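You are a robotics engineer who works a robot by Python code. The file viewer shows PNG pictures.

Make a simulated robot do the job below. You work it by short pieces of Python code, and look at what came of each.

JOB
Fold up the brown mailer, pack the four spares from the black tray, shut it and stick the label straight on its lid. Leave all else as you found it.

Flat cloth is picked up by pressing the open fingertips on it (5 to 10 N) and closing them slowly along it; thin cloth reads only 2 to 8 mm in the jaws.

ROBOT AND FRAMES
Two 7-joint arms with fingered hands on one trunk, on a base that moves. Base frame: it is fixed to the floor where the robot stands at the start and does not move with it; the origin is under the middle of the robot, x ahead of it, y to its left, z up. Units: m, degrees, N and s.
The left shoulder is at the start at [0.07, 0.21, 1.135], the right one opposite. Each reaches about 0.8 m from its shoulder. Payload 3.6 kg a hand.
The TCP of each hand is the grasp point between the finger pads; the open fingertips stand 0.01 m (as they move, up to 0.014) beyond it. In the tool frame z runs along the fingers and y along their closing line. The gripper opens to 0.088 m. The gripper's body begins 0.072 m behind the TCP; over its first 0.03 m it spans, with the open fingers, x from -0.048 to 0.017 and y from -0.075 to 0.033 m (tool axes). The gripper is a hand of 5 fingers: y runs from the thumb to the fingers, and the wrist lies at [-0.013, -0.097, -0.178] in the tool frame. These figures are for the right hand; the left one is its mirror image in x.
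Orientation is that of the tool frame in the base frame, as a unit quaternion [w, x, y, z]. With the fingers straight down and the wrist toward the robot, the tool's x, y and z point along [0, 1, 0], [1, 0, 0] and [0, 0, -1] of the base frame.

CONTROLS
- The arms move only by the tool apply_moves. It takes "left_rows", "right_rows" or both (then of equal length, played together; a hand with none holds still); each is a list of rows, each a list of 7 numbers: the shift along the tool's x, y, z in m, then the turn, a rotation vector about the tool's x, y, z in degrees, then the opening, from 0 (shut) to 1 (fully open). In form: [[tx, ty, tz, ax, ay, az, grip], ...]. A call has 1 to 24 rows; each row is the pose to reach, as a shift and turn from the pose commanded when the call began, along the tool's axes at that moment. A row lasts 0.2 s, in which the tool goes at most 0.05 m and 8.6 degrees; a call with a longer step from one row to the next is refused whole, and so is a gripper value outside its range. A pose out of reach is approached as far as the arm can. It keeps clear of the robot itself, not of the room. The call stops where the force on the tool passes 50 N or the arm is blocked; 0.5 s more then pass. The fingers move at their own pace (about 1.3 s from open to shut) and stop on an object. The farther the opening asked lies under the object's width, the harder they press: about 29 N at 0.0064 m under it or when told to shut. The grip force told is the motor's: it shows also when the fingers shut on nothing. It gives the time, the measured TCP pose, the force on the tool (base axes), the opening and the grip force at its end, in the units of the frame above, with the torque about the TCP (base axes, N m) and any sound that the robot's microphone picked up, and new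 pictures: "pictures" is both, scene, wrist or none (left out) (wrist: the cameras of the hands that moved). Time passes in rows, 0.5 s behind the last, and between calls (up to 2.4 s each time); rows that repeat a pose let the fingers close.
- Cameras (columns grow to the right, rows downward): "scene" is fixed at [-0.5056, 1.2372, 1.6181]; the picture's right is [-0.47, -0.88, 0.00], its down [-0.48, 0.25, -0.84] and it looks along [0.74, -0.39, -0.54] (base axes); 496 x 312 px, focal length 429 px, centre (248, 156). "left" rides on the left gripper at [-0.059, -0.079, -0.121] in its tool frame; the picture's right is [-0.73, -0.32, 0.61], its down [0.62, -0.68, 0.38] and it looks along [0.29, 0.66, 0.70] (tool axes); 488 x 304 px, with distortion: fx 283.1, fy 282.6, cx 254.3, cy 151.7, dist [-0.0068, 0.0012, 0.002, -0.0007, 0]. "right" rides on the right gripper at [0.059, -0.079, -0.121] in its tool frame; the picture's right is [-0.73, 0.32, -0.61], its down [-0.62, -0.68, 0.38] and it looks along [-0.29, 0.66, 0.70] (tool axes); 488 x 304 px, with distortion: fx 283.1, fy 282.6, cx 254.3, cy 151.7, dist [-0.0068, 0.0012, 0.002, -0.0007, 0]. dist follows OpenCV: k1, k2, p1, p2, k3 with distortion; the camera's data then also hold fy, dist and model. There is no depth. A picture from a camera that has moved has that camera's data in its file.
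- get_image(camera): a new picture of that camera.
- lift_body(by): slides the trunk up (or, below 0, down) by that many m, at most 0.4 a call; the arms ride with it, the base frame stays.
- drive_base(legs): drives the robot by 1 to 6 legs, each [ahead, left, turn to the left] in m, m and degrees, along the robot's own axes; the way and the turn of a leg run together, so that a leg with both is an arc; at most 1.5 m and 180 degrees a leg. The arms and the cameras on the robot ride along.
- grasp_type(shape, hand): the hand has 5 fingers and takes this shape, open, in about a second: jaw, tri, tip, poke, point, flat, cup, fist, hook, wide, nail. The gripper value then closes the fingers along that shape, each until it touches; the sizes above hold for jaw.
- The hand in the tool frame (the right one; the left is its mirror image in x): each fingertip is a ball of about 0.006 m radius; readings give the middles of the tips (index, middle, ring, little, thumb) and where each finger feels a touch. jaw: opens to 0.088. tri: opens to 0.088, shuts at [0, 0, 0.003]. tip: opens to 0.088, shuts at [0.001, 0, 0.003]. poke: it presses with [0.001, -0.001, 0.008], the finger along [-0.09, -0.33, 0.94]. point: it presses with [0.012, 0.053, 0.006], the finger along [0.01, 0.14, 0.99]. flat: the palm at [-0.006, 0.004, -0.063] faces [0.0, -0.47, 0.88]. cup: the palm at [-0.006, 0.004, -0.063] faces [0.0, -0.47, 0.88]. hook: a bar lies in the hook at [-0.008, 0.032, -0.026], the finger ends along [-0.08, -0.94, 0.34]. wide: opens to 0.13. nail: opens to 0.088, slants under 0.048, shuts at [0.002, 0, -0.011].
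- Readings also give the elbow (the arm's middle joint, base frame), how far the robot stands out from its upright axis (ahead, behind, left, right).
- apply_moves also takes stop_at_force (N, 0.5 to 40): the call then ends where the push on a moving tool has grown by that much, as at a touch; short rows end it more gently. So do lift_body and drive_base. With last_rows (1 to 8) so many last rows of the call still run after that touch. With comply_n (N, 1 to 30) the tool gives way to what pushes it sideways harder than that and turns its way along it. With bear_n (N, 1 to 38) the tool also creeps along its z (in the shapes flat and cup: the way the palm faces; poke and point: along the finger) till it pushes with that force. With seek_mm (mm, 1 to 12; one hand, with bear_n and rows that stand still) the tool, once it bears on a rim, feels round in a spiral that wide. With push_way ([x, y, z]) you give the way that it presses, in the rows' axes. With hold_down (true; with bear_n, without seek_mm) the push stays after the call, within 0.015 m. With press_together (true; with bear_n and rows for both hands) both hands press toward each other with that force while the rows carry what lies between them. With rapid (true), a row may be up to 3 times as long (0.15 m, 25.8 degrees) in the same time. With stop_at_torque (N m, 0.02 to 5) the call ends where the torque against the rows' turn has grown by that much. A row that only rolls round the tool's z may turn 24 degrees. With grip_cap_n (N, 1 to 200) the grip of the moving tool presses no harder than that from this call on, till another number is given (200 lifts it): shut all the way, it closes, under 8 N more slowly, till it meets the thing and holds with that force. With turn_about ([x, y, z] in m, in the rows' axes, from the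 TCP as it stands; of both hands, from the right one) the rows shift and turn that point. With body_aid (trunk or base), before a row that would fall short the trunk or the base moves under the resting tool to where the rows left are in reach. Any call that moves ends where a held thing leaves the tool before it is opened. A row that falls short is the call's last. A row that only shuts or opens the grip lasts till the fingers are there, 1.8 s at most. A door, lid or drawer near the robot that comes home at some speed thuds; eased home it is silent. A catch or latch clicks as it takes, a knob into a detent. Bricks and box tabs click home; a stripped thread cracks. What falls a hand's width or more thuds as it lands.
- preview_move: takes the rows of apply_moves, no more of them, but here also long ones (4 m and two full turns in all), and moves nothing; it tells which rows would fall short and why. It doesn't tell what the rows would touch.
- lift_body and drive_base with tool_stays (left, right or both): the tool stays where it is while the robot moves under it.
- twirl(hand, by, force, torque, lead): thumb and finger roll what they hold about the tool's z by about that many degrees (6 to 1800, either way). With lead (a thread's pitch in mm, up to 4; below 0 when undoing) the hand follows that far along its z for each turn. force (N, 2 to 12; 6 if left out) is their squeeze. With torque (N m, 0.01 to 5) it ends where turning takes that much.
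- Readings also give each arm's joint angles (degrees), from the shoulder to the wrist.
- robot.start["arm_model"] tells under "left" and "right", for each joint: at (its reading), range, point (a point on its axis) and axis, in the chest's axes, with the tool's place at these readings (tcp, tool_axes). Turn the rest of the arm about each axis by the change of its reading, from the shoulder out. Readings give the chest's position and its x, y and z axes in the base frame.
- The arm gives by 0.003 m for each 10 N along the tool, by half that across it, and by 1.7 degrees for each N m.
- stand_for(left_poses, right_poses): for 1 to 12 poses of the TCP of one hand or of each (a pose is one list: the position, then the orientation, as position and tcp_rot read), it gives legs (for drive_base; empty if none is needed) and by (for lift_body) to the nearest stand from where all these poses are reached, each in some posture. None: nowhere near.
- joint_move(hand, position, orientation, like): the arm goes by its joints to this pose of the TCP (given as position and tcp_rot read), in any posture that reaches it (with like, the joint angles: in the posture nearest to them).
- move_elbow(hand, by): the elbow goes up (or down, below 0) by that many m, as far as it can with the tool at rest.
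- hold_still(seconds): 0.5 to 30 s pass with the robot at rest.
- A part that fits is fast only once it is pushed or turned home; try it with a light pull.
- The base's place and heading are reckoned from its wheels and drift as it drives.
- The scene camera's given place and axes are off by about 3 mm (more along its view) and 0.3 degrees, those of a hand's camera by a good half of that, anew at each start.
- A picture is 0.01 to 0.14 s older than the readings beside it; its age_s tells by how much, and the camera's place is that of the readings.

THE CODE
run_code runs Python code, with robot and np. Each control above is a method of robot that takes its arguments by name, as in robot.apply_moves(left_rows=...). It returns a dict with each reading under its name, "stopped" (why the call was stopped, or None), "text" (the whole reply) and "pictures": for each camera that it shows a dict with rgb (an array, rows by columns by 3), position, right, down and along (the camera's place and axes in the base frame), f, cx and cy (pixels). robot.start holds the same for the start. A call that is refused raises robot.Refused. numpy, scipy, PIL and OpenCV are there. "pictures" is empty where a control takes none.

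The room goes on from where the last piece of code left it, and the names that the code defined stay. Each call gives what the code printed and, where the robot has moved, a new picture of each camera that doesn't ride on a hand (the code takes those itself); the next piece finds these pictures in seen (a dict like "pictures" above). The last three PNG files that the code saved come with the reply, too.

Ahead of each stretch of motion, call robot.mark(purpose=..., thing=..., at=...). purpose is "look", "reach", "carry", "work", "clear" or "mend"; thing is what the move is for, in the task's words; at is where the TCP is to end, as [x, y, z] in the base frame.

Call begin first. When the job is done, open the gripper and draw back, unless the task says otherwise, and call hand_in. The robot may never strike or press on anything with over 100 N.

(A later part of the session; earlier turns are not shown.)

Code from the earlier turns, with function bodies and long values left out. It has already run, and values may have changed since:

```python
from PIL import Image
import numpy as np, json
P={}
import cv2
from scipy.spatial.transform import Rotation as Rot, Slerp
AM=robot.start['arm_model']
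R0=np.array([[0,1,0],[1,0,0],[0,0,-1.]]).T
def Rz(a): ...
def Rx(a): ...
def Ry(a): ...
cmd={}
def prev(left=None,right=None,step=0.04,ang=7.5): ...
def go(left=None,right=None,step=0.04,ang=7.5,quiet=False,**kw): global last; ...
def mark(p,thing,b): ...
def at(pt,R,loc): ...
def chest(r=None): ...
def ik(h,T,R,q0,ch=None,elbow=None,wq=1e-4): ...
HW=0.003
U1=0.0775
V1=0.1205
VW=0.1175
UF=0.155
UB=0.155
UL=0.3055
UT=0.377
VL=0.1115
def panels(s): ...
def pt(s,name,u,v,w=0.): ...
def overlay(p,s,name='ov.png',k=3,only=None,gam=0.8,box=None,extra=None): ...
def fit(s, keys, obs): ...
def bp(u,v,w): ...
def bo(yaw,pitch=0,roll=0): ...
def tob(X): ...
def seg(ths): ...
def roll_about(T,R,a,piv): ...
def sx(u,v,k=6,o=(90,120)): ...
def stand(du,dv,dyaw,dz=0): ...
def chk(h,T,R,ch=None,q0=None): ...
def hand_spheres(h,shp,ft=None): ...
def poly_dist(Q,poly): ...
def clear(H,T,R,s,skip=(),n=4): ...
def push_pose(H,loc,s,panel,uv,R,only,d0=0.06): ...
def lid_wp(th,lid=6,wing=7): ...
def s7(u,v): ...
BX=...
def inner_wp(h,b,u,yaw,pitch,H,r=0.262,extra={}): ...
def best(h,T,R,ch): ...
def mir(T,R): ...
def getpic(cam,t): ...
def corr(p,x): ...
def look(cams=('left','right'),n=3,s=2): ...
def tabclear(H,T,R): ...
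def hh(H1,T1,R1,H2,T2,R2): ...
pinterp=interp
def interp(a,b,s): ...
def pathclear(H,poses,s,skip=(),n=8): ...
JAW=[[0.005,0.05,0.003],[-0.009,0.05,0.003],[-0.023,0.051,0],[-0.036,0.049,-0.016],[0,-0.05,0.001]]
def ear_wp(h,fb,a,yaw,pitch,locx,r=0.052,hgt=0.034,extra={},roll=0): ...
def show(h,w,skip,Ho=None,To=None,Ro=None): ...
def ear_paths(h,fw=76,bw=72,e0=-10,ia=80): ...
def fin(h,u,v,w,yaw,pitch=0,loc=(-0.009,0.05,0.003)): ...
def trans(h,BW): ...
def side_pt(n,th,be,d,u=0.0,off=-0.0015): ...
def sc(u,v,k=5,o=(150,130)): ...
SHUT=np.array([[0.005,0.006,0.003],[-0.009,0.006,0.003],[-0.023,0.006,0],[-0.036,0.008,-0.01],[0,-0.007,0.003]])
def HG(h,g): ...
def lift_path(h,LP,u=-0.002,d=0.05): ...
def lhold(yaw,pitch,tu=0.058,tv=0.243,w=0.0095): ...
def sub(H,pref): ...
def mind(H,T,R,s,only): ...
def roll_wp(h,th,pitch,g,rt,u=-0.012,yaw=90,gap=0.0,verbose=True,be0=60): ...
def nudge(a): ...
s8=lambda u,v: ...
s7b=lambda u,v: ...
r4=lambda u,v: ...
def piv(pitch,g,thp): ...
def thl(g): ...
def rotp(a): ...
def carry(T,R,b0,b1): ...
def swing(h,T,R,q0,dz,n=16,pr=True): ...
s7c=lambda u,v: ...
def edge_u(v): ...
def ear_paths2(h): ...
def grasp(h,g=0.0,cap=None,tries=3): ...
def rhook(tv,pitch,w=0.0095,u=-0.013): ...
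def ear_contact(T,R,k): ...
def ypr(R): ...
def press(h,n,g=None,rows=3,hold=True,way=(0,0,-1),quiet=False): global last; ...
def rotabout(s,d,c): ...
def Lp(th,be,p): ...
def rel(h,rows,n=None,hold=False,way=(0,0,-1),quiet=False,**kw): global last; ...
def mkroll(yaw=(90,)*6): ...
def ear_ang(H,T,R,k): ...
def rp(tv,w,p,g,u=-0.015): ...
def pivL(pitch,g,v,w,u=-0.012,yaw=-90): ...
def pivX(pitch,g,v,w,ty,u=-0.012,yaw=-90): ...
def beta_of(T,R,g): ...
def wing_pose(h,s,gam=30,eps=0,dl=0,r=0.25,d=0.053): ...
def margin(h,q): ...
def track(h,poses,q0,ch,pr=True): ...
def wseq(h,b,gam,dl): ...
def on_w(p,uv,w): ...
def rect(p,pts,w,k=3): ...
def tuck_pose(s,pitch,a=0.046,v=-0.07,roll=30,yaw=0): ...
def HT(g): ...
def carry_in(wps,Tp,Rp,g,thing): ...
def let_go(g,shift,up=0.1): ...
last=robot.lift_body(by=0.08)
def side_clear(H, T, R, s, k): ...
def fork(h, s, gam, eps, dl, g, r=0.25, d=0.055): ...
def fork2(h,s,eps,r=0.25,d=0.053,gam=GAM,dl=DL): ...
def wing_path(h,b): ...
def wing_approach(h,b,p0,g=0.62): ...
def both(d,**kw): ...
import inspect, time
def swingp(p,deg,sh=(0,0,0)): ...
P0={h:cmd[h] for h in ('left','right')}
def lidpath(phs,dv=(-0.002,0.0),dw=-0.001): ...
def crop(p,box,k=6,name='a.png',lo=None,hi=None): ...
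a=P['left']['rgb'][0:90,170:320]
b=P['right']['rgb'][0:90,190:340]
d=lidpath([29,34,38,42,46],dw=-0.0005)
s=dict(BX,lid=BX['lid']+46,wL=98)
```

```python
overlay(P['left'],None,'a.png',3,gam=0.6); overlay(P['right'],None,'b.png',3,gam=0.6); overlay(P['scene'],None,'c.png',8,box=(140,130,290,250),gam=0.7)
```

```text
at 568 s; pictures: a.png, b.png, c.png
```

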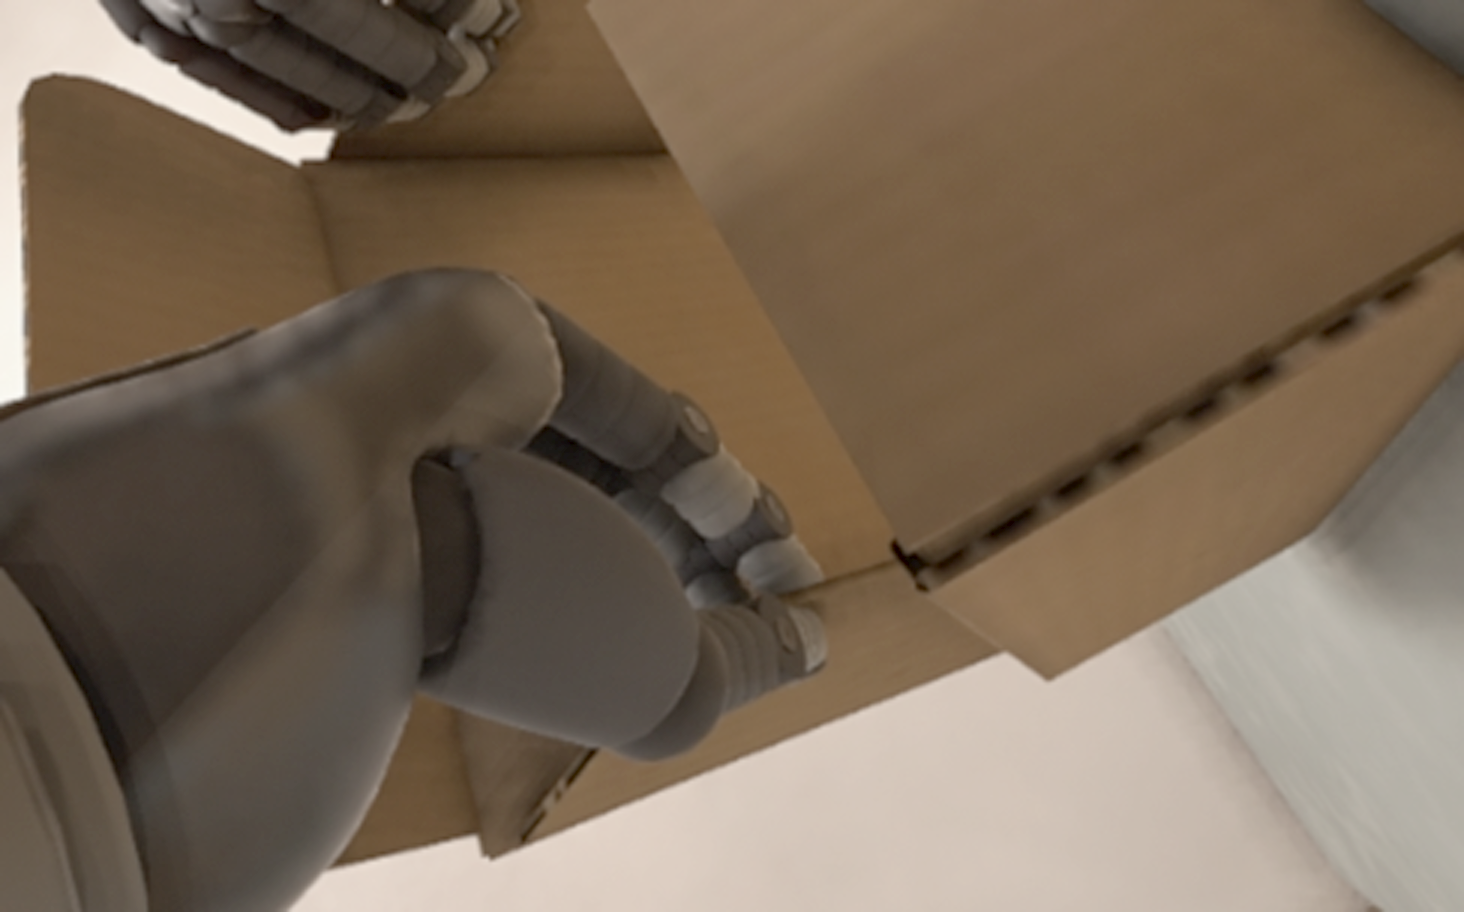

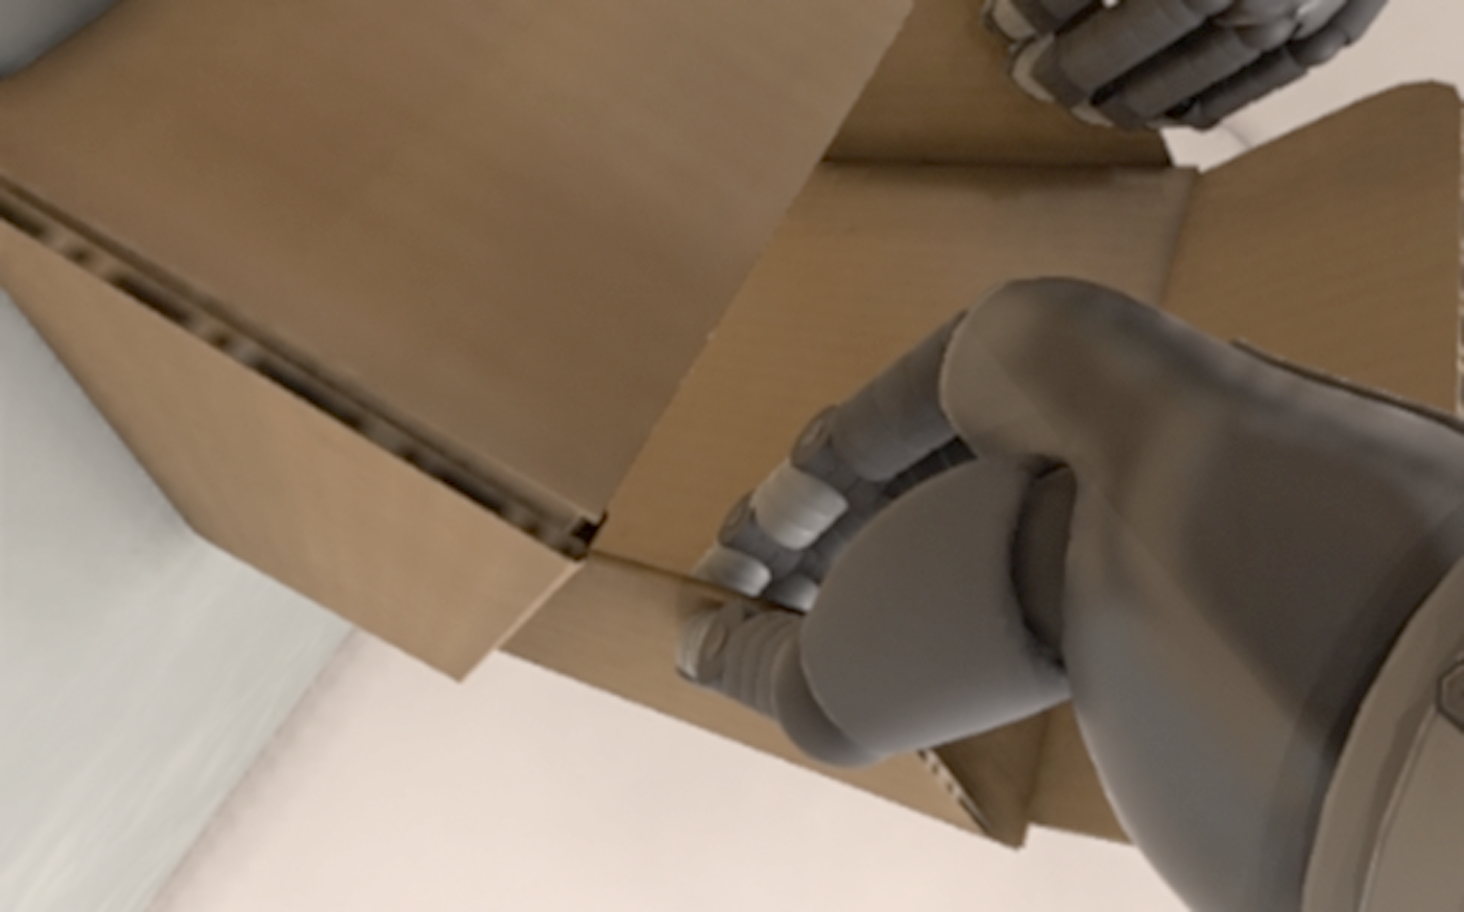

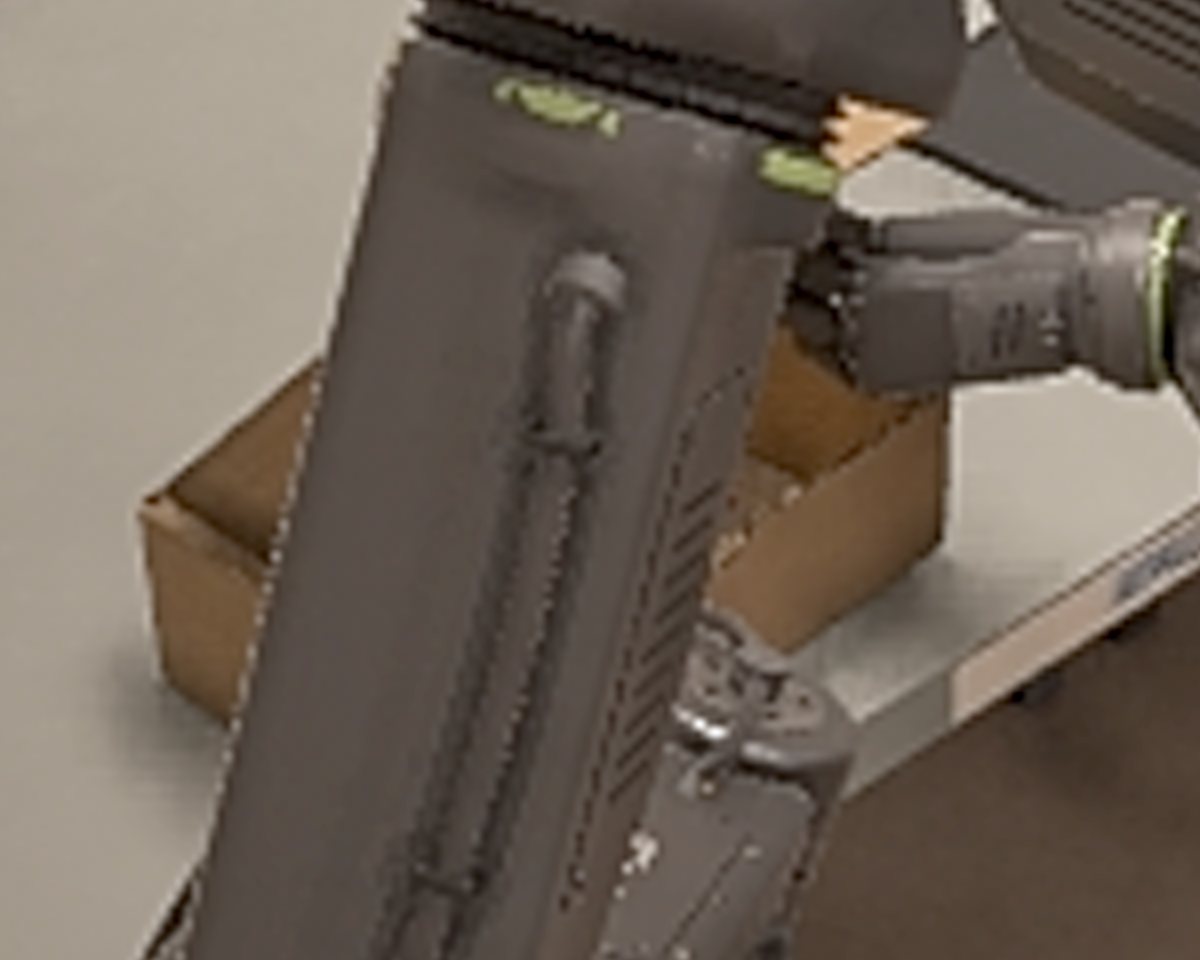

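```python
k3=lambda x,y:((x+0.5)/3-0.5,(y+0.5)/3-0.5)
k8=lambda x,y,o=(140,130),k=8:(o[0]+(x+0.5)/k-0.5,o[1]+(y+0.5)/k-0.5)
L_,R_,S_=P['left'],P['right'],P['scene']
obs=[(L_,k3(925,592),'oL',(-0.078,0.1995,-0.002)),(L_,k3(1050,680),'oL',(0.078,0.1995,-0.002)),(L_,k3(1315,530),'oL',(0.078,V1-0.001,-0.002)),
(R_,k3(578,562),'oR',(-0.078,-0.1995,-0.002)),(R_,k3(460,681),'oR',(0.078,-0.1995,-0.002)),(R_,k3(195,527),'oR',(0.078,-V1+0.001,-0.002)),
(L_,k3(895,540),'front',(-UF,VW,-0.002),(-UF,0,-0.002)),(L_,k3(590,5),'front',(-UF,VW,-0.002),(-UF,0,-0.002)),(R_,k3(607,515),'front',(-UF,-VW,-0.002),(-UF,0,-0.002)),(R_,k3(912,5),'front',(-UF,-VW,-0.002),(-UF,0,-0.002)),
(L_,k3(490,857),'lid',(UL,VL,-0.001)),(L_,k3(303,163),'lid',(UL,-VL,0)),(R_,k3(1022,849),'lid',(UL,-VL,-0.001)),(R_,k3(1197,168),'lid',(UL,VL,0)),
(L_,k3(22,250),'tuck',(UT,-0.09),(UT,0)),(R_,k3(1460,250),'tuck',(UT,0.09),(UT,0)),(L_,k3(150,100),'tuck',(UL,-0.106),(UT,-0.106)),(R_,k3(1330,112),'tuck',(UL,0.106),(UT,0.106)),
(S_,k8(140,515),'oL',(0.078,0.1995,-0.002)),(S_,k8(162,675),'oL',(0.078,V1-0.001,-0.002)),(S_,k8(945,540),'oR',(-0.078,-V1+0.001,-0.002))]
s3=fit(dict(BX,lid=47,wL=96,wR=100),['u','v','w','yaw','lid','tuck','front','back','roll','tilt'],obs)
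s4=fit(dict(BX,lid=47,wL=96,wR=100),['u','v','yaw','lid','tuck','front','back'],obs)
print(HW,U1,V1,UF,UB,UL,UT,VW,VL)
```

```text
{'u': -0.0422, 'v': 0.0022, 'w': -0.002, 'yaw': 4.0383, 'lid': 43.3872, 'tuck': 34.3009, 'front': 90.713, 'back': 90.0245, 'roll': -0.8154, 'tilt': 0.1106} res [-3.   2.2 -1.6  0.2 -1.1 -1.1 -1.7  2.2  0.   0.4 -3.1  3.1  0.1  5.
  4.5  4.  -0.9  5.5 -4.3  2.2 -3.  -2.3 -3.5 -3.6 -2.2 -2.8  4.4  3.6
  1.1 -0.6  1.9  1.6  1.6  0.2]
{'u': -0.0401, 'v': 0.0035, 'yaw': 3.769, 'lid': 44.5699, 'tuck': 33.184, 'front': 99.0239, 'back': 89.8881} res [-9.4  9.4 -5.6  2.4 -5.6  3.1 -1.6  2.4  0.1  1.1 -1.5  3.1  3.2  4.3
  7.   2.8 -3.   4.4 -3.8  0.  -5.  -1.  -3.  -1.3 -2.  -2.7  2.6  1.7
  0.4 -2.2  0.9  0.2  0.9  0.1]
0.003 0.0775 0.1205 0.155 0.155 0.3055 0.377 0.1175 0.1115
at 568 s; pictures: none, as the robot has not moved
```

```python
BX.update(u=-0.042,v=0.0025,yaw=4.0,lid=44,tuck=34,front=89,back=90,wL=93,wR=93)
c0,Rc=chest(); CH=(c0,Rc); print(c0)
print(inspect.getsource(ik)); print(AM['right']['range'],AM['left']['range'])
from scipy.optimize import brentq
def FT(g):
    ft=SHUT+(np.array(JAW)-SHUT)*g; ft[:,2]+=0.004*4*g*(1-g); return ft
def corner_pose(s,g=0.6,a=0.045,v=-0.02,gt=0.0,gf=0.002,roll=0,yaw=0):
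    ft=FT(g); M=panels(s)['lid'][0]
    def mk(p):
        R=Rz(s['yaw'])@Ry(-p)@Rz(yaw)@Rx(roll)@R0
        return at(pt(s,'tuck',UL+a,v,-0.003-0.0062-gt),R,ft[4]),R
    def f(p):
        T,R=mk(p); Q=(T+ft[:4]@R.T-M[:3,3])@M[:3,:3]; return (-Q[:,2]).min()-0.009-gf
    p=brentq(f,-60,75); T,R=mk(p); Q=(T+ft[:4]@R.T-M[:3,3])@M[:3,:3]
    return T,R,p,UL-Q[:,0]
SEQ=[(44,34),(45,50),(46,65),(47,80),(50,94),(55,104),(60,108),(65,108),(69,107)]
for roll in (0,20):
  for g in (0.6,):
    print('roll',roll,'g',g)
    for ph,ta in SEQ:
        s=dict(BX,lid=ph,tuck=ta); T,R,p,b=corner_pose(s,g,roll=roll)
        print(ph,ta,'T',T.round(3),'pitch',round(p),'b',b.round(3),'tip',tob(pt(s,'tuck',UT,0,-0.003))[[0,2]].round(3),best('right',T,R,CH),clear(HG('right',g),T,R,s,n=3)[2][:3])
```

```text
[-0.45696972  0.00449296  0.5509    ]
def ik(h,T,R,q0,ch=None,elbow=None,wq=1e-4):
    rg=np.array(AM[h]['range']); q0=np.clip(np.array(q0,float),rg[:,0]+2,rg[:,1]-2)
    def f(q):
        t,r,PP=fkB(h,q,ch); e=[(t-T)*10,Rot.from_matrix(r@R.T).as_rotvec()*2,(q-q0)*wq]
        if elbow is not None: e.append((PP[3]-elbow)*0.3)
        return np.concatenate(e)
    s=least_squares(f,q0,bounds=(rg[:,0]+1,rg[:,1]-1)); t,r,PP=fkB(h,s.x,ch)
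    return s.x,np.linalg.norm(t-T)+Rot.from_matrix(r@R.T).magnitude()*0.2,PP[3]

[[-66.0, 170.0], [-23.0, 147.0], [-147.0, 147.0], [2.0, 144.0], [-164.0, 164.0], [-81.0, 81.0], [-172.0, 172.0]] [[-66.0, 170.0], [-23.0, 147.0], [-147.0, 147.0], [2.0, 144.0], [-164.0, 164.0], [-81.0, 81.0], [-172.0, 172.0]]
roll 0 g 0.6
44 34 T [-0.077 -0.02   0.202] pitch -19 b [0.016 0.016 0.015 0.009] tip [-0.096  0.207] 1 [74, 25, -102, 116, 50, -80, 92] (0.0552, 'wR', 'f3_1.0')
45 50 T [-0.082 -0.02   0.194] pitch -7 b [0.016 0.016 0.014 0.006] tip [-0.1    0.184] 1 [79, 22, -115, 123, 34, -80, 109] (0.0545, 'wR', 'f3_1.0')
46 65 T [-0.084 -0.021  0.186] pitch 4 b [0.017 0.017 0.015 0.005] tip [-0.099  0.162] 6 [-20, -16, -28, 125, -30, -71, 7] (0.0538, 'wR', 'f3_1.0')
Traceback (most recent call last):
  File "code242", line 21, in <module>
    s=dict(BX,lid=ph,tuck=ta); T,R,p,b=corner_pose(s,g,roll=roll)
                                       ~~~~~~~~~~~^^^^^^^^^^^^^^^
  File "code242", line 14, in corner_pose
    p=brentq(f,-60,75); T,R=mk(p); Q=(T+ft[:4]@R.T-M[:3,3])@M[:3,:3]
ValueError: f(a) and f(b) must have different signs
at 568 s; pictures: none, as the robot has not moved
```

```python
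def corner_pose(s,g=0.6,a=0.045,v=-0.02,gt=0.0,gf=0.002,roll=0,yaw=0):
    ft=FT(g); M=panels(s)['lid'][0]; pc=pt(s,'tuck',UL+a,v,-0.003-0.0062-gt)
    def mk(p):
        R=Rz(s['yaw'])@Ry(-p)@Rz(yaw)@Rx(roll)@R0
        return at(pc,R,ft[4]),R
    def f(p):
        T,R=mk(p); Q=(T+ft[:4]@R.T-M[:3,3])@M[:3,:3]; return (-Q[:,2]).min()-0.009-gf
    p0=s['lid']-90; p=brentq(f,p0-10,p0+88); T,R=mk(p); Q=(T+ft[:4]@R.T-M[:3,3])@M[:3,:3]
    return T,R,p,UL-Q[:,0]
print(ypr(Rz(0)@Rx(30)@R0), (Rx(30)@R0)[:,2])
for roll,yaw,v in ((0,0,-0.06),(20,0,-0.03),(30,0,-0.03),(30,15,-0.03),(20,20,-0.03),(40,10,-0.03)):
    print('roll',roll,'yaw',yaw,'v',v)
    for ph,ta in [SEQ[i] for i in (0,3,5,8)]:
        s=dict(BX,lid=ph,tuck=ta); T,R,p,b=corner_pose(s,0.62,roll=roll,yaw=yaw,v=v)
        print('  ',ph,ta,'T',T.round(3),'pitch',round(p),'b',b.round(3),'tip',tob(pt(s,'tuck',UT,0,-0.003))[[0,2]].round(3),best('right',T,R,CH))
```

```text
[-4.33894343e-09 -4.31657554e-09  3.00000000e+01] [ 0.         0.5       -0.8660254]
roll 0 yaw 0 v -0.06
   44 34 T [-0.073 -0.06   0.201] pitch -20 b [0.018 0.018 0.017 0.011] tip [-0.096  0.207] 1 [70, 33, -99, 119, 49, -80, 86]
   47 80 T [-0.08  -0.06   0.175] pitch 11 b [0.023 0.023 0.021 0.01 ] tip [-0.091  0.143] 5 [-3, 21, -46, 128, -21, -76, 45]
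   55 104 T [-0.08  -0.06   0.147] pitch 24 b [0.037 0.037 0.035 0.023] tip [-0.074  0.101] 21 [-8, 25, -50, 121, -41, -59, 61]
   69 107 T [-0.09  -0.061  0.115] pitch 38 b [0.04  0.04  0.038 0.026] tip [-0.071  0.063] 31 [-13, 25, -52, 109, -73, -49, 88]
roll 20 yaw 0 v -0.03
   44 34 T [-0.075 -0.032  0.203] pitch -16 b [0.015 0.018 0.019 0.014] tip [-0.096  0.207] 1 [32, 35, -60, 123, 34, -80, 73]
   47 80 T [-0.082 -0.032  0.177] pitch 15 b [0.019 0.023 0.025 0.017] tip [-0.091  0.143] 16 [-2, 30, -47, 128, -12, -56, 61]
   55 104 T [-0.083 -0.032  0.148] pitch 27 b [0.033 0.037 0.039 0.031] tip [-0.074  0.101] 24 [-1, 35, -57, 119, -41, -44, 86]
   69 107 T [-0.093 -0.033  0.116] pitch 41 b [0.035 0.04  0.042 0.034] tip [-0.071  0.063] 37 [-9, 31, -55, 106, -83, -36, 116]
roll 30 yaw 0 v -0.03
   44 34 T [-0.075 -0.033  0.204] pitch -13 b [0.013 0.017 0.02  0.016] tip [-0.096  0.207] 15 [29, 41, -60, 125, 33, -66, 77]
   47 80 T [-0.083 -0.033  0.178] pitch 17 b [0.015 0.021 0.025 0.02 ] tip [-0.091  0.143] 18 [-3, 36, -46, 126, -10, -41, 69]
   55 104 T [-0.083 -0.033  0.149] pitch 30 b [0.029 0.035 0.04  0.035] tip [-0.074  0.101] 27 [-3, 38, -55, 116, -49, -30, 101]
   69 107 T [-0.094 -0.034  0.117] pitch 44 b [0.032 0.038 0.042 0.037] tip [-0.071  0.063] 41 [-18, 25, -38, 102, 54, 18, -23]
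roll 30 yaw 15 v -0.03
   44 34 T [-0.076 -0.024  0.203] pitch -14 b [0.011 0.017 0.023 0.024] tip [-0.096  0.207] 25 [38, 43, -67, 118, 52, -55, 61]
   47 80 T [-0.083 -0.024  0.177] pitch 15 b [0.015 0.023 0.029 0.026] tip [-0.091  0.143] 20 [-18, 3, -14, 124, 30, -57, -7]
   55 104 T [-0.084 -0.024  0.148] pitch 28 b [0.029 0.037 0.043 0.04 ] tip [-0.074  0.101] 27 [-23, 5, -15, 117, 42, -36, -26]
   69 107 T [-0.094 -0.025  0.116] pitch 42 b [0.032 0.04  0.045 0.042] tip [-0.071  0.063] 38 [-1, 38, -58, 106, -86, -20, 123]
roll 20 yaw 20 v -0.03
   44 34 T [-0.077 -0.02   0.203] pitch -17 b [0.011 0.017 0.023 0.023] tip [-0.096  0.207] 14 [39, 37, -65, 117, 51, -67, 53]
   47 80 T [-0.085 -0.021  0.178] pitch 18 b [0.012 0.019 0.023 0.018] tip [-0.091  0.143] 17 [-20, -1, -17, 126, 19, -58, -14]
   55 104 T [-0.087 -0.021  0.15 ] pitch 33 b [0.024 0.031 0.034 0.029] tip [-0.074  0.101] 25 [10, 41, -67, 119, -36, -36, 76]
   69 107 T [-0.097 -0.022  0.117] pitch 47 b [0.027 0.033 0.037 0.031] tip [-0.071  0.063] 36 [-23, 18, -31, 107, 51, 2, -48]
roll 40 yaw 10 v -0.03
   44 34 T [-0.075 -0.028  0.205] pitch -11 b [0.01  0.017 0.023 0.024] tip [-0.096  0.207] 24 [38, 48, -71, 120, 48, -41, 70]
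   47 80 T [-0.083 -0.028  0.177] pitch 17 b [0.014 0.022 0.03  0.029] tip [-0.091  0.143] 23 [-19, 6, -12, 120, 44, -50, -7]
   55 104 T [-0.083 -0.028  0.148] pitch 29 b [0.028 0.037 0.045 0.044] tip [-0.074  0.101] 31 [-21, 12, -17, 112, 61, -29, -29]
   69 107 T [-0.093 -0.029  0.116] pitch 43 b [0.031 0.04  0.047 0.046] tip [-0.071  0.063] 43 [-15, 27, -35, 100, -14, 12, 48]
at 568 s; pictures: none, as the robot has not moved
```

```python
GC=0.62
def cp(ph,ta,**kw):
    k=dict(g=GC,roll=30,yaw=15,v=-0.015); k.update(kw); return corner_pose(dict(BX,lid=ph,tuck=ta),**k)[:2]
HL0=HG('left',0); HRc=HG('right',GC)
def back_pose(yaw,pitch,roll,v=0.01,w=0.062,gap=0.001):
    R=bo(yaw,pitch,roll); T=bp(0.1,v,w)
    for i in range(4):
        d=mind(HL0,T,R,BX,['back'])[0]; T=T-Rz(BX['yaw'])@np.array([d-gap,0,0])
    return T,R
for yaw in (-90,-70,-50):
    for pitch in (0,20,35):
        for roll in (0,-12):
            T,R=back_pose(yaw,pitch,roll)
            print(yaw,pitch,roll,tob(T).round(3),best('left',T,R,CH),mind(HL0,T,R,BX,['back'])[2],mind(HL0,T,R,BX,['lid','wL','oL','sL'])[:3],min(hh(HL0,T,R,HRc,*cp(*x)) for x in (SEQ[0],SEQ[3],SEQ[-1])))
```

```text
-90 0 0 [0.093 0.01  0.062] 32 [46, 19, -71, 60, 87, -49, -62] f0_0.6 (0.0014, 'lid', 'f0_0.6') (0.0695, 'cam', 'f0_1.0')
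-90 0 -12 [0.093 0.01  0.062] 18 [48, 10, -64, 41, 92, -62, -70] f0_1.0 (0.0056, 'lid', 'f0_0.6') (0.084, 'cam', 'f0_1.0')
-90 20 0 [0.093 0.01  0.062] 27 [35, 17, -51, 51, 103, -54, -92] f0_0.8 (0.0024, 'lid', 'f0_0.8') (0.0885, 'f0_0.0', 'f2_1.0')
-90 20 -12 [0.093 0.01  0.062] 16 [41, 10, -48, 35, 104, -65, -90] f0_1.0 (0.0051, 'lid', 'f0_0.8') (0.1011, 'f0_0.0', 'f2_1.0')
-90 35 0 [0.095 0.01  0.062] 19 [40, 13, -60, 32, -43, 62, 61] th_0.3 (0.0009, 'lid', 'th_0.3') (0.0972, 'f0_0.0', 'f2_1.0')
-90 35 -12 [0.092 0.01  0.062] none f0_1.0 (0.0031, 'lid', 'th_0.3') (0.1044, 'f0_0.5', 'f2_1.0')
-70 0 0 [0.098 0.01  0.062] 45 [46, 23, -78, 69, 71, -36, -27] th_0.7 (0.0012, 'lid', 'th_0.7') (0.0378, 'cam', 'f0_1.0')
-70 0 -12 [0.094 0.01  0.062] 35 [44, 19, -69, 59, 87, -46, -42] th_0.8 (0.0019, 'lid', 'th_0.7') (0.0559, 'cam', 'f0_1.0')
-70 20 0 [0.103 0.01  0.062] 46 [30, 23, -56, 66, 96, -31, -69] th_0.6 (-0.0182, 'lid', 'cam') (0.0766, 'cam', 'f0_1.0')
-70 20 -12 [0.099 0.01  0.062] 39 [31, 20, -51, 58, 101, -42, -69] th_0.6 (-0.0087, 'lid', 'cam') (0.0842, 'cam', 'f0_1.0')
-70 35 0 [0.112 0.01  0.062] 44 [31, 21, -57, 54, -39, 35, 67] th_0.3 (-0.0106, 'wL', 'cam') (0.0956, 'cam', 'f0_1.0')
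-70 35 -12 [0.107 0.01  0.062] 39 [33, 20, -59, 48, -38, 41, 77] th_0.3 (-0.0069, 'wL', 'cam') (0.1012, 'cam', 'f0_1.0')
-50 0 0 [0.104 0.01  0.062] 42 [40, 23, -71, 75, 41, -39, 9] th_0.7 (-0.0021, 'lid', 'cam') (0.0035, 'cam', 'f0_1.0')
-50 0 -12 [0.1   0.01  0.062] 46 [44, 24, -75, 69, 68, -34, -5] th_0.7 (0.0012, 'lid', 'th_0.7') (0.0277, 'cam', 'f0_1.0')
-50 20 0 [0.113 0.01  0.062] 52 [44, 29, -87, 75, -5, -10, 63] th_0.6 (-0.012, 'lid', 'cam') (0.0366, 'cam', 'f0_1.0')
-50 20 -12 [0.109 0.01  0.062] 50 [34, 27, -67, 70, 85, -13, -30] th_0.6 (-0.021, 'lid', 'cam') (0.0476, 'cam', 'f0_1.0')
-50 35 0 [0.127 0.01  0.062] 50 [36, 27, -81, 66, 58, 15, -7] th_0.3 (-0.011, 'wL', 'wrist') (0.0498, 'cam', 'f0_1.0')
-50 35 -12 [0.123 0.01  0.062] 50 [43, 27, -92, 62, 55, 21, 15] th_0.3 (-0.0097, 'lid', 'flange') (0.0579, 'cam', 'f0_1.0')
at 568 s; pictures: none, as the robot has not moved
```

```python
from scipy.spatial.transform import Slerp
def sl(Ra,Rb,t): return Slerp([0,1],Rot.from_matrix([Ra,Rb]))(t).as_matrix()
Tr,Rr=cmd['right']; Tc,Rcn=cp(44,34,gt=0.004,gf=0.004)
print(tob(Tr),tob(Tc),np.degrees(Rot.from_matrix(Rr.T@Rcn).magnitude()))
wpR=[(Tr,Rr),(bp(-0.075,-0.112,0.118),Rr),(bp(-0.095,-0.155,0.13),sl(Rr,Rcn,0.15)),(bp(-0.08,-0.175,0.18),sl(Rr,Rcn,0.4)),(bp(-0.055,-0.14,0.235),sl(Rr,Rcn,0.65)),(bp(-0.038,-0.06,0.238),sl(Rr,Rcn,0.9)),(Tc+[0,-0.005,0.012],Rcn)]
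pathclear(HG('right',0.35),wpR[:4],BX); pathclear(HRc,wpR[2:]+[(Tc,Rcn)],BX)
o=track('right',pinterp(wpR,3)+[cp(*x) for x in SEQ],last['right_joint angles'],CH)
print(min(hh(HL0,*cmd['left'],HRc,*p) for p in pinterp(wpR,3)))
prev(right=wpR[1:])
```

```text
[-0.02856807 -0.10128619  0.10921338] [-0.03502082 -0.00895874  0.20674406] 131.78255687997225
  seg 0 (0.0054, 'wR', 'th_0.8', [0.263, -0.18, -0.017]) tab (0.065, 'cam')
  seg 1 (0.0073, 'wR', 'f1_1.0', [0.29, -0.181, 0.003]) tab (0.1029, 'cam')
  seg 2 (0.0155, 'tuck', 'f1_0.4', [0.368, -0.127, 0.009]) tab (0.118, 'th_1.0')
  seg 0 (0.0108, 'tuck', 'f1_0.4', [0.368, -0.122, 0.006]) tab (0.1166, 'th_1.0')
  seg 1 (0.0231, 'tuck', 'f0_1.0', [0.322, -0.13, -0.02]) tab (0.1623, 'th_1.0')
  seg 2 (0.0225, 'tuck', 'th_1.0', [0.364, -0.113, -0.031]) tab (0.2145, 'f2_1.0')
  seg 3 (0.0121, 'lid', 'f2_1.0', [0.293, -0.023, -0.021]) tab (0.1885, 'f2_1.0')
  seg 4 (0.0037, 'tuck', 'th_1.0', [0.351, -0.015, -0.013]) tab (0.1765, 'f2_1.0')
     [-8, 35, -51, 100, -107, -26, 45] 0.0 [-0.42 -0.37  0.29] T [-0.063 -0.101  0.109]
     [-11, 37, -51, 103, -107, -27, 44] 0.0 [-0.43 -0.37  0.29] T [-0.079 -0.105  0.112]
     [-13, 39, -52, 105, -108, -29, 44] 0.0 [-0.44 -0.38  0.3 ] T [-0.094 -0.11   0.115]
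     [-15, 40, -52, 106, -108, -30, 44] 0.0 [-0.45 -0.39  0.31] T [-0.109 -0.114  0.118]
     [-18, 42, -48, 111, -100, -29, 42] 0.0 [-0.46 -0.4   0.32] T [-0.115 -0.129  0.122]
     [-21, 45, -45, 115, -91, -28, 40] 0.0 [-0.46 -0.41  0.33] T [-0.12  -0.144  0.126]
     [-23, 48, -44, 119, -81, -28, 37] 0.0 [-0.47 -0.42  0.34] T [-0.126 -0.159  0.13 ]
     [-18, 53, -46, 126, -58, -33, 29] 0.0 [-0.44 -0.44  0.35] T [-0.121 -0.165  0.147]
     [-13, 58, -47, 132, -38, -38, 26] 0.0 [-0.42 -0.46  0.37] T [-0.115 -0.171  0.163]
     [-8, 62, -47, 136, -21, -43, 26] 0.0 [-0.4  -0.47  0.39] T [-0.11  -0.178  0.18 ]
     [0, 61, -47, 139, -3, -50, 25] 0.0 [-0.38 -0.47  0.38] T [-0.102 -0.165  0.198]
     [7, 59, -46, 140, 13, -56, 26] 0.0 [-0.36 -0.46  0.38] T [-0.095 -0.153  0.217]
     [14, 56, -43, 139, 28, -63, 29] 0.0 [-0.34 -0.45  0.37] T [-0.087 -0.141  0.235]
     [18, 50, -43, 136, 35, -68, 33] 0.0 [-0.31 -0.43  0.35] T [-0.083 -0.114  0.236]
     [20, 44, -43, 131, 41, -72, 38] 0.0 [-0.3  -0.41  0.34] T [-0.08  -0.087  0.237]
     [22, 38, -42, 127, 46, -74, 43] 0.0 [-0.28 -0.39  0.32] T [-0.076 -0.06   0.238]
     [22, 36, -43, 124, 47, -74, 45] 0.0 [-0.28 -0.37  0.32] T [-0.076 -0.045  0.232]
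     [21, 33, -43, 122, 47, -74, 47] 0.0 [-0.28 -0.36  0.31] T [-0.076 -0.029  0.225]
     [21, 30, -43, 119, 48, -73, 49] 0.0 [-0.28 -0.35  0.3 ] T [-0.076 -0.014  0.219]
     [20, 30, -44, 118, 45, -71, 48] 0.0 [-0.29 -0.35  0.3 ] T [-0.077 -0.009  0.203]
     [13, 32, -45, 122, 34, -61, 46] 0.0 [-0.32 -0.36  0.29] T [-0.082 -0.009  0.195]
     [7, 33, -45, 124, 24, -52, 44] 0.0 [-0.34 -0.36  0.29] T [-0.085 -0.009  0.186]
     [2, 33, -45, 123, 15, -42, 42] 0.0 [-0.37 -0.36  0.28] T [-0.085 -0.009  0.177]
     [-3, 32, -44, 120, 7, -32, 40] 0.0 [-0.39 -0.35  0.28] T [-0.084 -0.009  0.163]
     [-7, 30, -42, 116, 1, -23, 38] 0.0 [-0.41 -0.35  0.27] T [-0.085 -0.009  0.148]
     [-11, 28, -40, 113, -4, -15, 36] 0.0 [-0.43 -0.33  0.27] T [-0.087 -0.01   0.136]
     [-15, 25, -37, 109, -8, -7, 34] 0.0 [-0.45 -0.32  0.27] T [-0.091 -0.01   0.125]
     [-17, 22, -35, 105, -10, 0, 31] 0.0 [-0.46 -0.31  0.27] T [-0.095 -0.01   0.116]
(0.0896, 'f3_0.5', 'f0_1.0')
22 rows; every row is in reach
right fingertips at the last pose, as now bent (base frame): [[0.378, 0.857, 1.038], [0.384, 0.849, 1.031], [0.389, 0.836, 1.027], [0.403, 0.825, 1.026], [0.372, 0.848, 1.039]]
at 568 s; pictures: scene
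```

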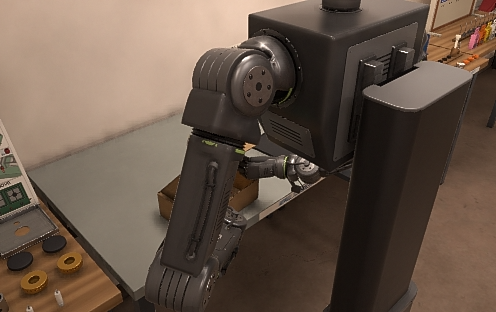

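```python
o_=Rz(BX['yaw'])@np.array([0,-0.004,0])
wp=[(Tr+o_,Rr,0.35,0.002),(bp(-0.075,-0.112,0.118),Rr,0.35,0.02),(bp(-0.092,-0.158,0.13),sl(Rr,Rcn,0.15),0.35),(bp(-0.068,-0.18,0.18),sl(Rr,Rcn,0.4),0.45),(bp(-0.042,-0.14,0.235),sl(Rr,Rcn,0.65),GC),(bp(-0.034,-0.06,0.238),sl(Rr,Rcn,0.9),GC),(Tc+[0,-0.005,0.014],Rcn,GC)]
pathclear(HG('right',0.45),wp[1:5],BX)
mark('clear','right wing: let go and come round to the tuck',wp[2][0])
r=go(right=wp[:3],quiet=True); print(r['stopped'],r['left_ft_force'],r['right_ft_force'])
if not r['stopped']:
    mark('reach','tuck flap',wp[-1][0]); go(right=wp[3:])
look(('left','right','scene'))
overlay(P['left'],BX,'a.png',2); overlay(P['right'],BX,'b.png',2); overlay(P['scene'],BX,'c.png',5,box=(120,90,300,260))
```

```text
seg 0 (0.007, 'wR', 'f1_1.0', [0.289, -0.18, 0.007]) tab (0.1029, 'cam')
  seg 1 (0.0164, 'tuck', 'f1_0.4', [0.361, -0.129, 0.006]) tab (0.1173, 'th_1.0')
  seg 2 (0.0264, 'lid', 'f0_1.0', [0.325, -0.136, -0.011]) tab (0.1633, 'th_1.0')
None [-0.6, 0.8, 2.4] [-0.1, -0.1, 0.2]
t 573.9 stopped: None
  left T [-0.0823  0.1036  0.11  ] ypr [-65.7   5.9  80.4] F [-0.7  1.6  2.6] w 0.0021 ff 22.4 q [-12, 33, -54, 102, -96, -41, 31] elb [-0.42  0.36  0.28]
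  right T [-0.0761 -0.0121  0.2218] ypr [  9.2 -18.2  32.6] F [-0.5  0.  -0.1] w 0.0551 ff 0.1 q [26, 35, -50, 120, 50, -69, 54] elb [-0.26 -0.37  0.32]
  | left_touch: [[-0.0045, 0.0006, 0.0015], [0.0102, 0.0004, 0.0035], [0.0228, 0.0005, -0.0004], -, [0.0006, -0.0034, 0.0008]]
  | right joints allow a turn about the tool's z of: [150.0, -130.0]
at 574 s; pictures: scene, a.png, b.png, c.png
```

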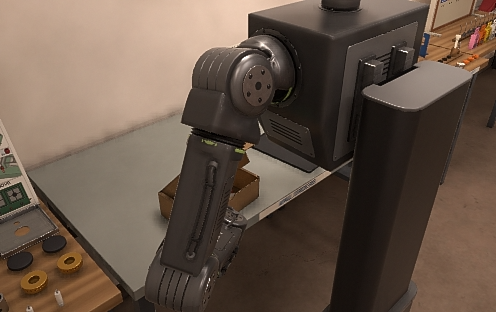

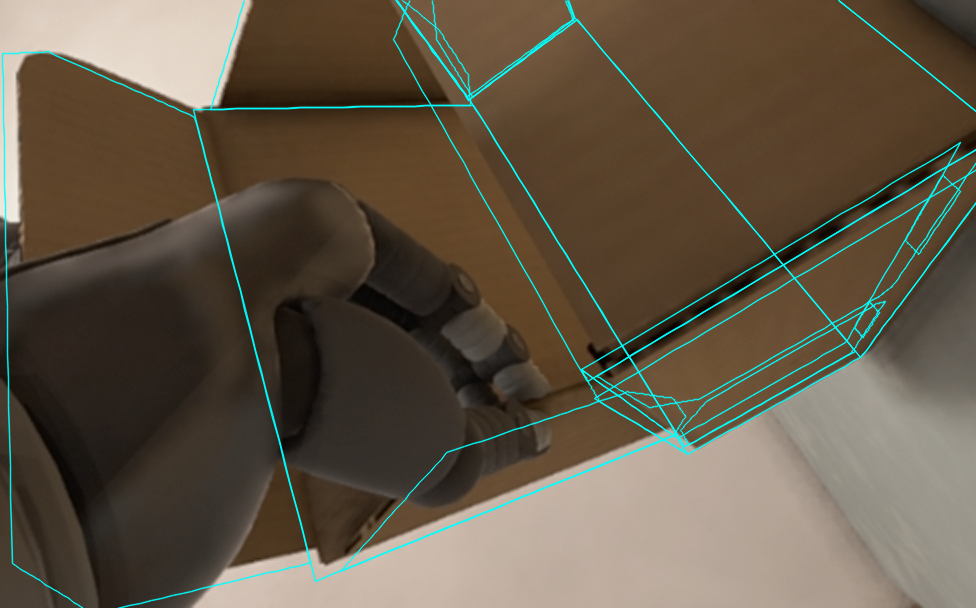

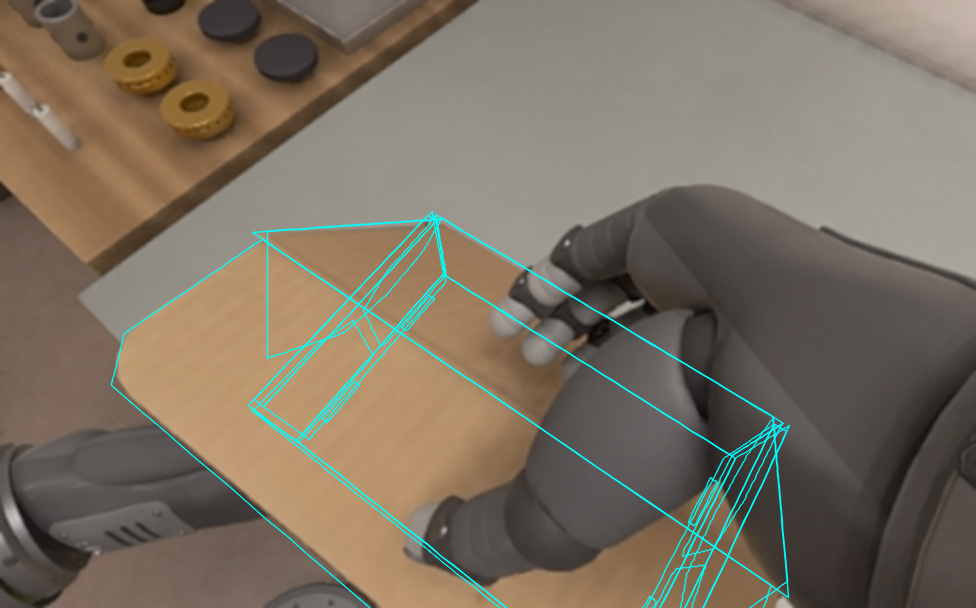

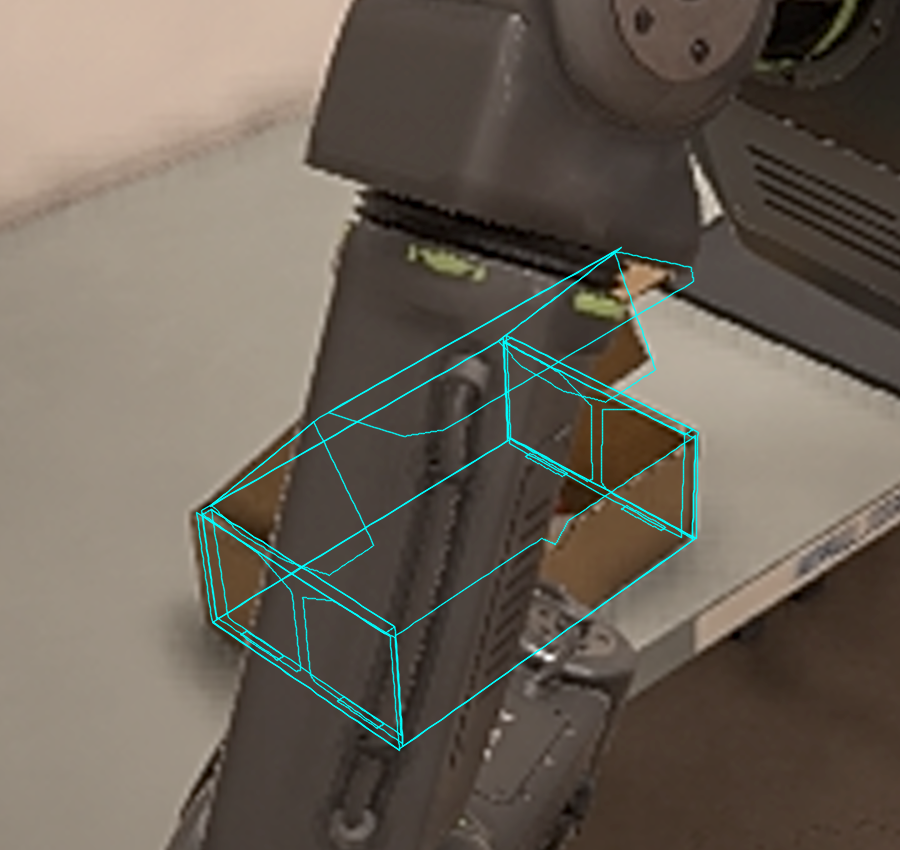

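```python
Tl,Rl=cmd['left']; Tb,Rb=back_pose(-88,10,-4,v=0.005,w=0.06,gap=0.004)
print(tob(Tl),tob(Tb),np.degrees(Rot.from_matrix(Rl.T@Rb).magnitude()))
wpL=[(Tl+Rz(BX['yaw'])@np.array([0,0.004,0]),Rl,0.35,0.002),(bp(-0.075,0.115,0.118),Rl,0.35,0.02),(bp(-0.085,0.162,0.125),sl(Rl,Rb,0.1),0.3),(bp(-0.02,0.18,0.125),sl(Rl,Rb,0.4),0.1),(bp(0.07,0.155,0.125),sl(Rl,Rb,0.7),0),(bp(0.112,0.08,0.11),sl(Rl,Rb,0.92),0),(bp(0.108,0.02,0.085),Rb,0),(Tb,Rb,0,0.012)]
pathclear(HG('left',0.35),wpL[:4],BX); pathclear(HL0,wpL[3:],BX)
o=track('left',pinterp([p[:2] for p in wpL],2),last['left_joint angles'],CH)
Tc,Rcn=cp(44.5,34,gt=0.001,gf=0.002)
print(min(hh(HL0,*p,HRc,Tc,Rcn) for p in pinterp([p[:2] for p in wpL],3)))
prev(left=wpL)
print(np.array(last['right_fingertips']).round(4).tolist(),FT(GC).round(4).tolist())
```

```text
[-0.03213123  0.10284688  0.10921338] [0.0954 0.005  0.06  ] 86.43536618817218
  seg 0 (0.0068, 'wL', 'f1_1.0', [0.28, 0.178, 0.013]) tab (0.0868, 'cam')
  seg 1 (0.0042, 'wL', 'f1_1.0', [0.287, 0.181, -0.0]) tab (0.1063, 'f0_1.0')
  seg 2 (0.0158, 'wL', 'f1_0.5', [0.292, 0.151, -0.025]) tab (0.1116, 'f0_1.0')
  seg 0 (0.017, 'wL', 'f1_0.4', [0.265, 0.108, -0.027]) tab (0.1136, 'f0_1.0')
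  seg 1 (0.0204, 'lid', 'f0_1.0', [0.177, 0.12, -0.028]) tab (0.0995, 'th_1.0')
  seg 2 (0.0168, 'back', 'f0_1.0', [0.158, 0.013, -0.026]) tab (0.0743, 'th_1.0')
  seg 3 (0.004, 'back', 'f0_1.0', [0.133, -0.002, -0.013]) tab (0.0493, 'th_1.0')
     [-12, 33, -54, 102, -96, -40, 32] 0.0 [-0.42  0.36  0.28] T [-0.082  0.107  0.109]
     [-15, 35, -54, 105, -97, -42, 32] 0.0 [-0.43  0.37  0.29] T [-0.103  0.109  0.114]
     [-18, 36, -55, 107, -98, -44, 32] 0.0 [-0.44  0.38  0.3 ] T [-0.125  0.112  0.118]
     [-20, 42, -54, 112, -93, -42, 32] 0.0 [-0.44  0.4   0.32] T [-0.131  0.135  0.122]
     [-21, 48, -52, 116, -89, -41, 34] 0.0 [-0.44  0.43  0.34] T [-0.138  0.158  0.125]
     [-12, 56, -53, 121, -61, -33, 27] 0.0 [-0.4   0.45  0.36] T [-0.106  0.169  0.125]
     [5, 63, -61, 121, -32, -25, 20] 0.0 [-0.35  0.47  0.39] T [-0.075  0.181  0.125]
     [37, 63, -85, 114, 4, -18, 9] 0.0 [-0.28  0.47  0.42] T [-0.029  0.171  0.125]
     [53, 57, -93, 100, 77, -15, -48] 0.0001 [-0.22  0.45  0.44] T [0.017 0.162 0.125]
     [51, 47, -85, 88, 99, -28, -65] 0.0 [-0.2   0.41  0.41] T [0.041 0.126 0.118]
     [51, 36, -80, 72, 110, -40, -73] 0.0 [-0.17  0.36  0.39] T [0.064 0.09  0.11 ]
     [51, 29, -79, 65, 112, -43, -74] 0.0 [-0.16  0.33  0.38] T [0.064 0.06  0.098]
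     [51, 22, -79, 56, 114, -46, -76] 0.0 [-0.15  0.3   0.37] T [0.064 0.03  0.085]
     [50, 21, -79, 54, 114, -45, -77] 0.0 [-0.15  0.29  0.36] T [0.059 0.022 0.073]
     [48, 19, -79, 52, 114, -44, -78] 0.0 [-0.15  0.28  0.36] T [0.053 0.014 0.06 ]
(0.0809, 'f3_0.5', 'f0_1.0')
23 rows; every row is in reach
left fingertips at the last pose, as now bent (base frame): [[0.491, 0.91, 0.88], [0.505, 0.914, 0.878], [0.517, 0.92, 0.881], [0.53, 0.924, 0.89], [0.494, 0.919, 0.877]]
[[0.0056, 0.0335, 0.0043], [-0.0089, 0.0333, 0.0031], [-0.0222, 0.0345, 0.0002], [-0.0361, 0.0352, -0.0103], [0.0001, -0.0339, 0.0027]] [[0.005, 0.0333, 0.0068], [-0.009, 0.0333, 0.0068], [-0.023, 0.0339, 0.0038], [-0.036, 0.0334, -0.01], [0.0, -0.0337, 0.0055]]
at 574 s; pictures: scene
```

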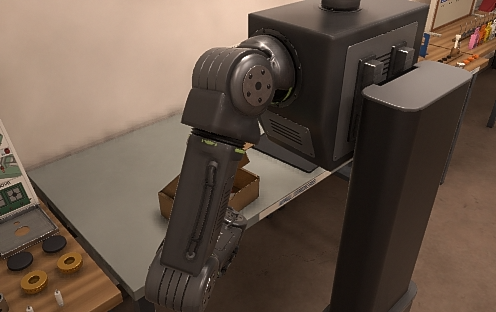

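```python
FTm=np.array(last['right_fingertips']); _FT=FT
FT=lambda g: FTm.copy() if abs(g-GC)<1e-6 else _FT(g)
HRc=hand_spheres('right','jaw',FTm)
Tc,Rcn=cp(44.5,34,gt=0.001,gf=0.001)
wpL[1]=(bp(-0.08,0.113,0.118),Rl,0.35,0.022); wpL[2]=(bp(-0.089,0.166,0.123),sl(Rl,Rb,0.1),0.3)
mark('reach','tuck flap and lid',Tc)
r=go(right=[(Tc,Rcn,GC,0.008)],stop_at_force=4)
if not r['stopped']:
    mark('clear','left wing: let go',wpL[2][0]); r=go(left=wpL[:3],quiet=True); print(r['stopped'],r['left_ft_force'],r['right_ft_force'],r.get('right_touch'))
    look(('left','right'))
    overlay(P['left'],BX,'a.png',2); overlay(P['right'],BX,'b.png',2)
```

```text
t 575.3 stopped: None
  left T [-0.0819  0.1044  0.1091] ypr [-66.7   4.9  80.2] F [-2.7  1.3 -0.2] w 0.0021 ff 22.3 q [-12, 33, -54, 102, -96, -41, 31] elb [-0.42  0.36  0.28]
  right T [-0.0785 -0.0074  0.2002] ypr [  8.7 -19.   32.7] F [0.4 0.3 3.6] w 0.0558 ff 0.1 q [25, 34, -51, 117, 48, -67, 53] elb [-0.27 -0.36  0.32]
  | left_touch: [[-0.0053, 0.0005, 0.0026], [0.0095, -0.0007, 0.0028], [0.0226, 0.0001, 0.0002], -, [0.0014, -0.0029, 0.0015]]
  | right_touch: [-, -, [-0.026, 0.0343, 0.0071], -, [-0.0049, -0.0379, 0.0098]]
  | right joints allow a turn about the tool's z of: [150.0, -120.0]
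None [-0.5, 0.5, -0.5] [0.6, 0.9, 1.1] [None, None, [-0.0268, 0.0348, 0.0054], None, [-0.0053, -0.0376, 0.0089]]
at 577 s; pictures: scene, right.png, a.png, b.png
```

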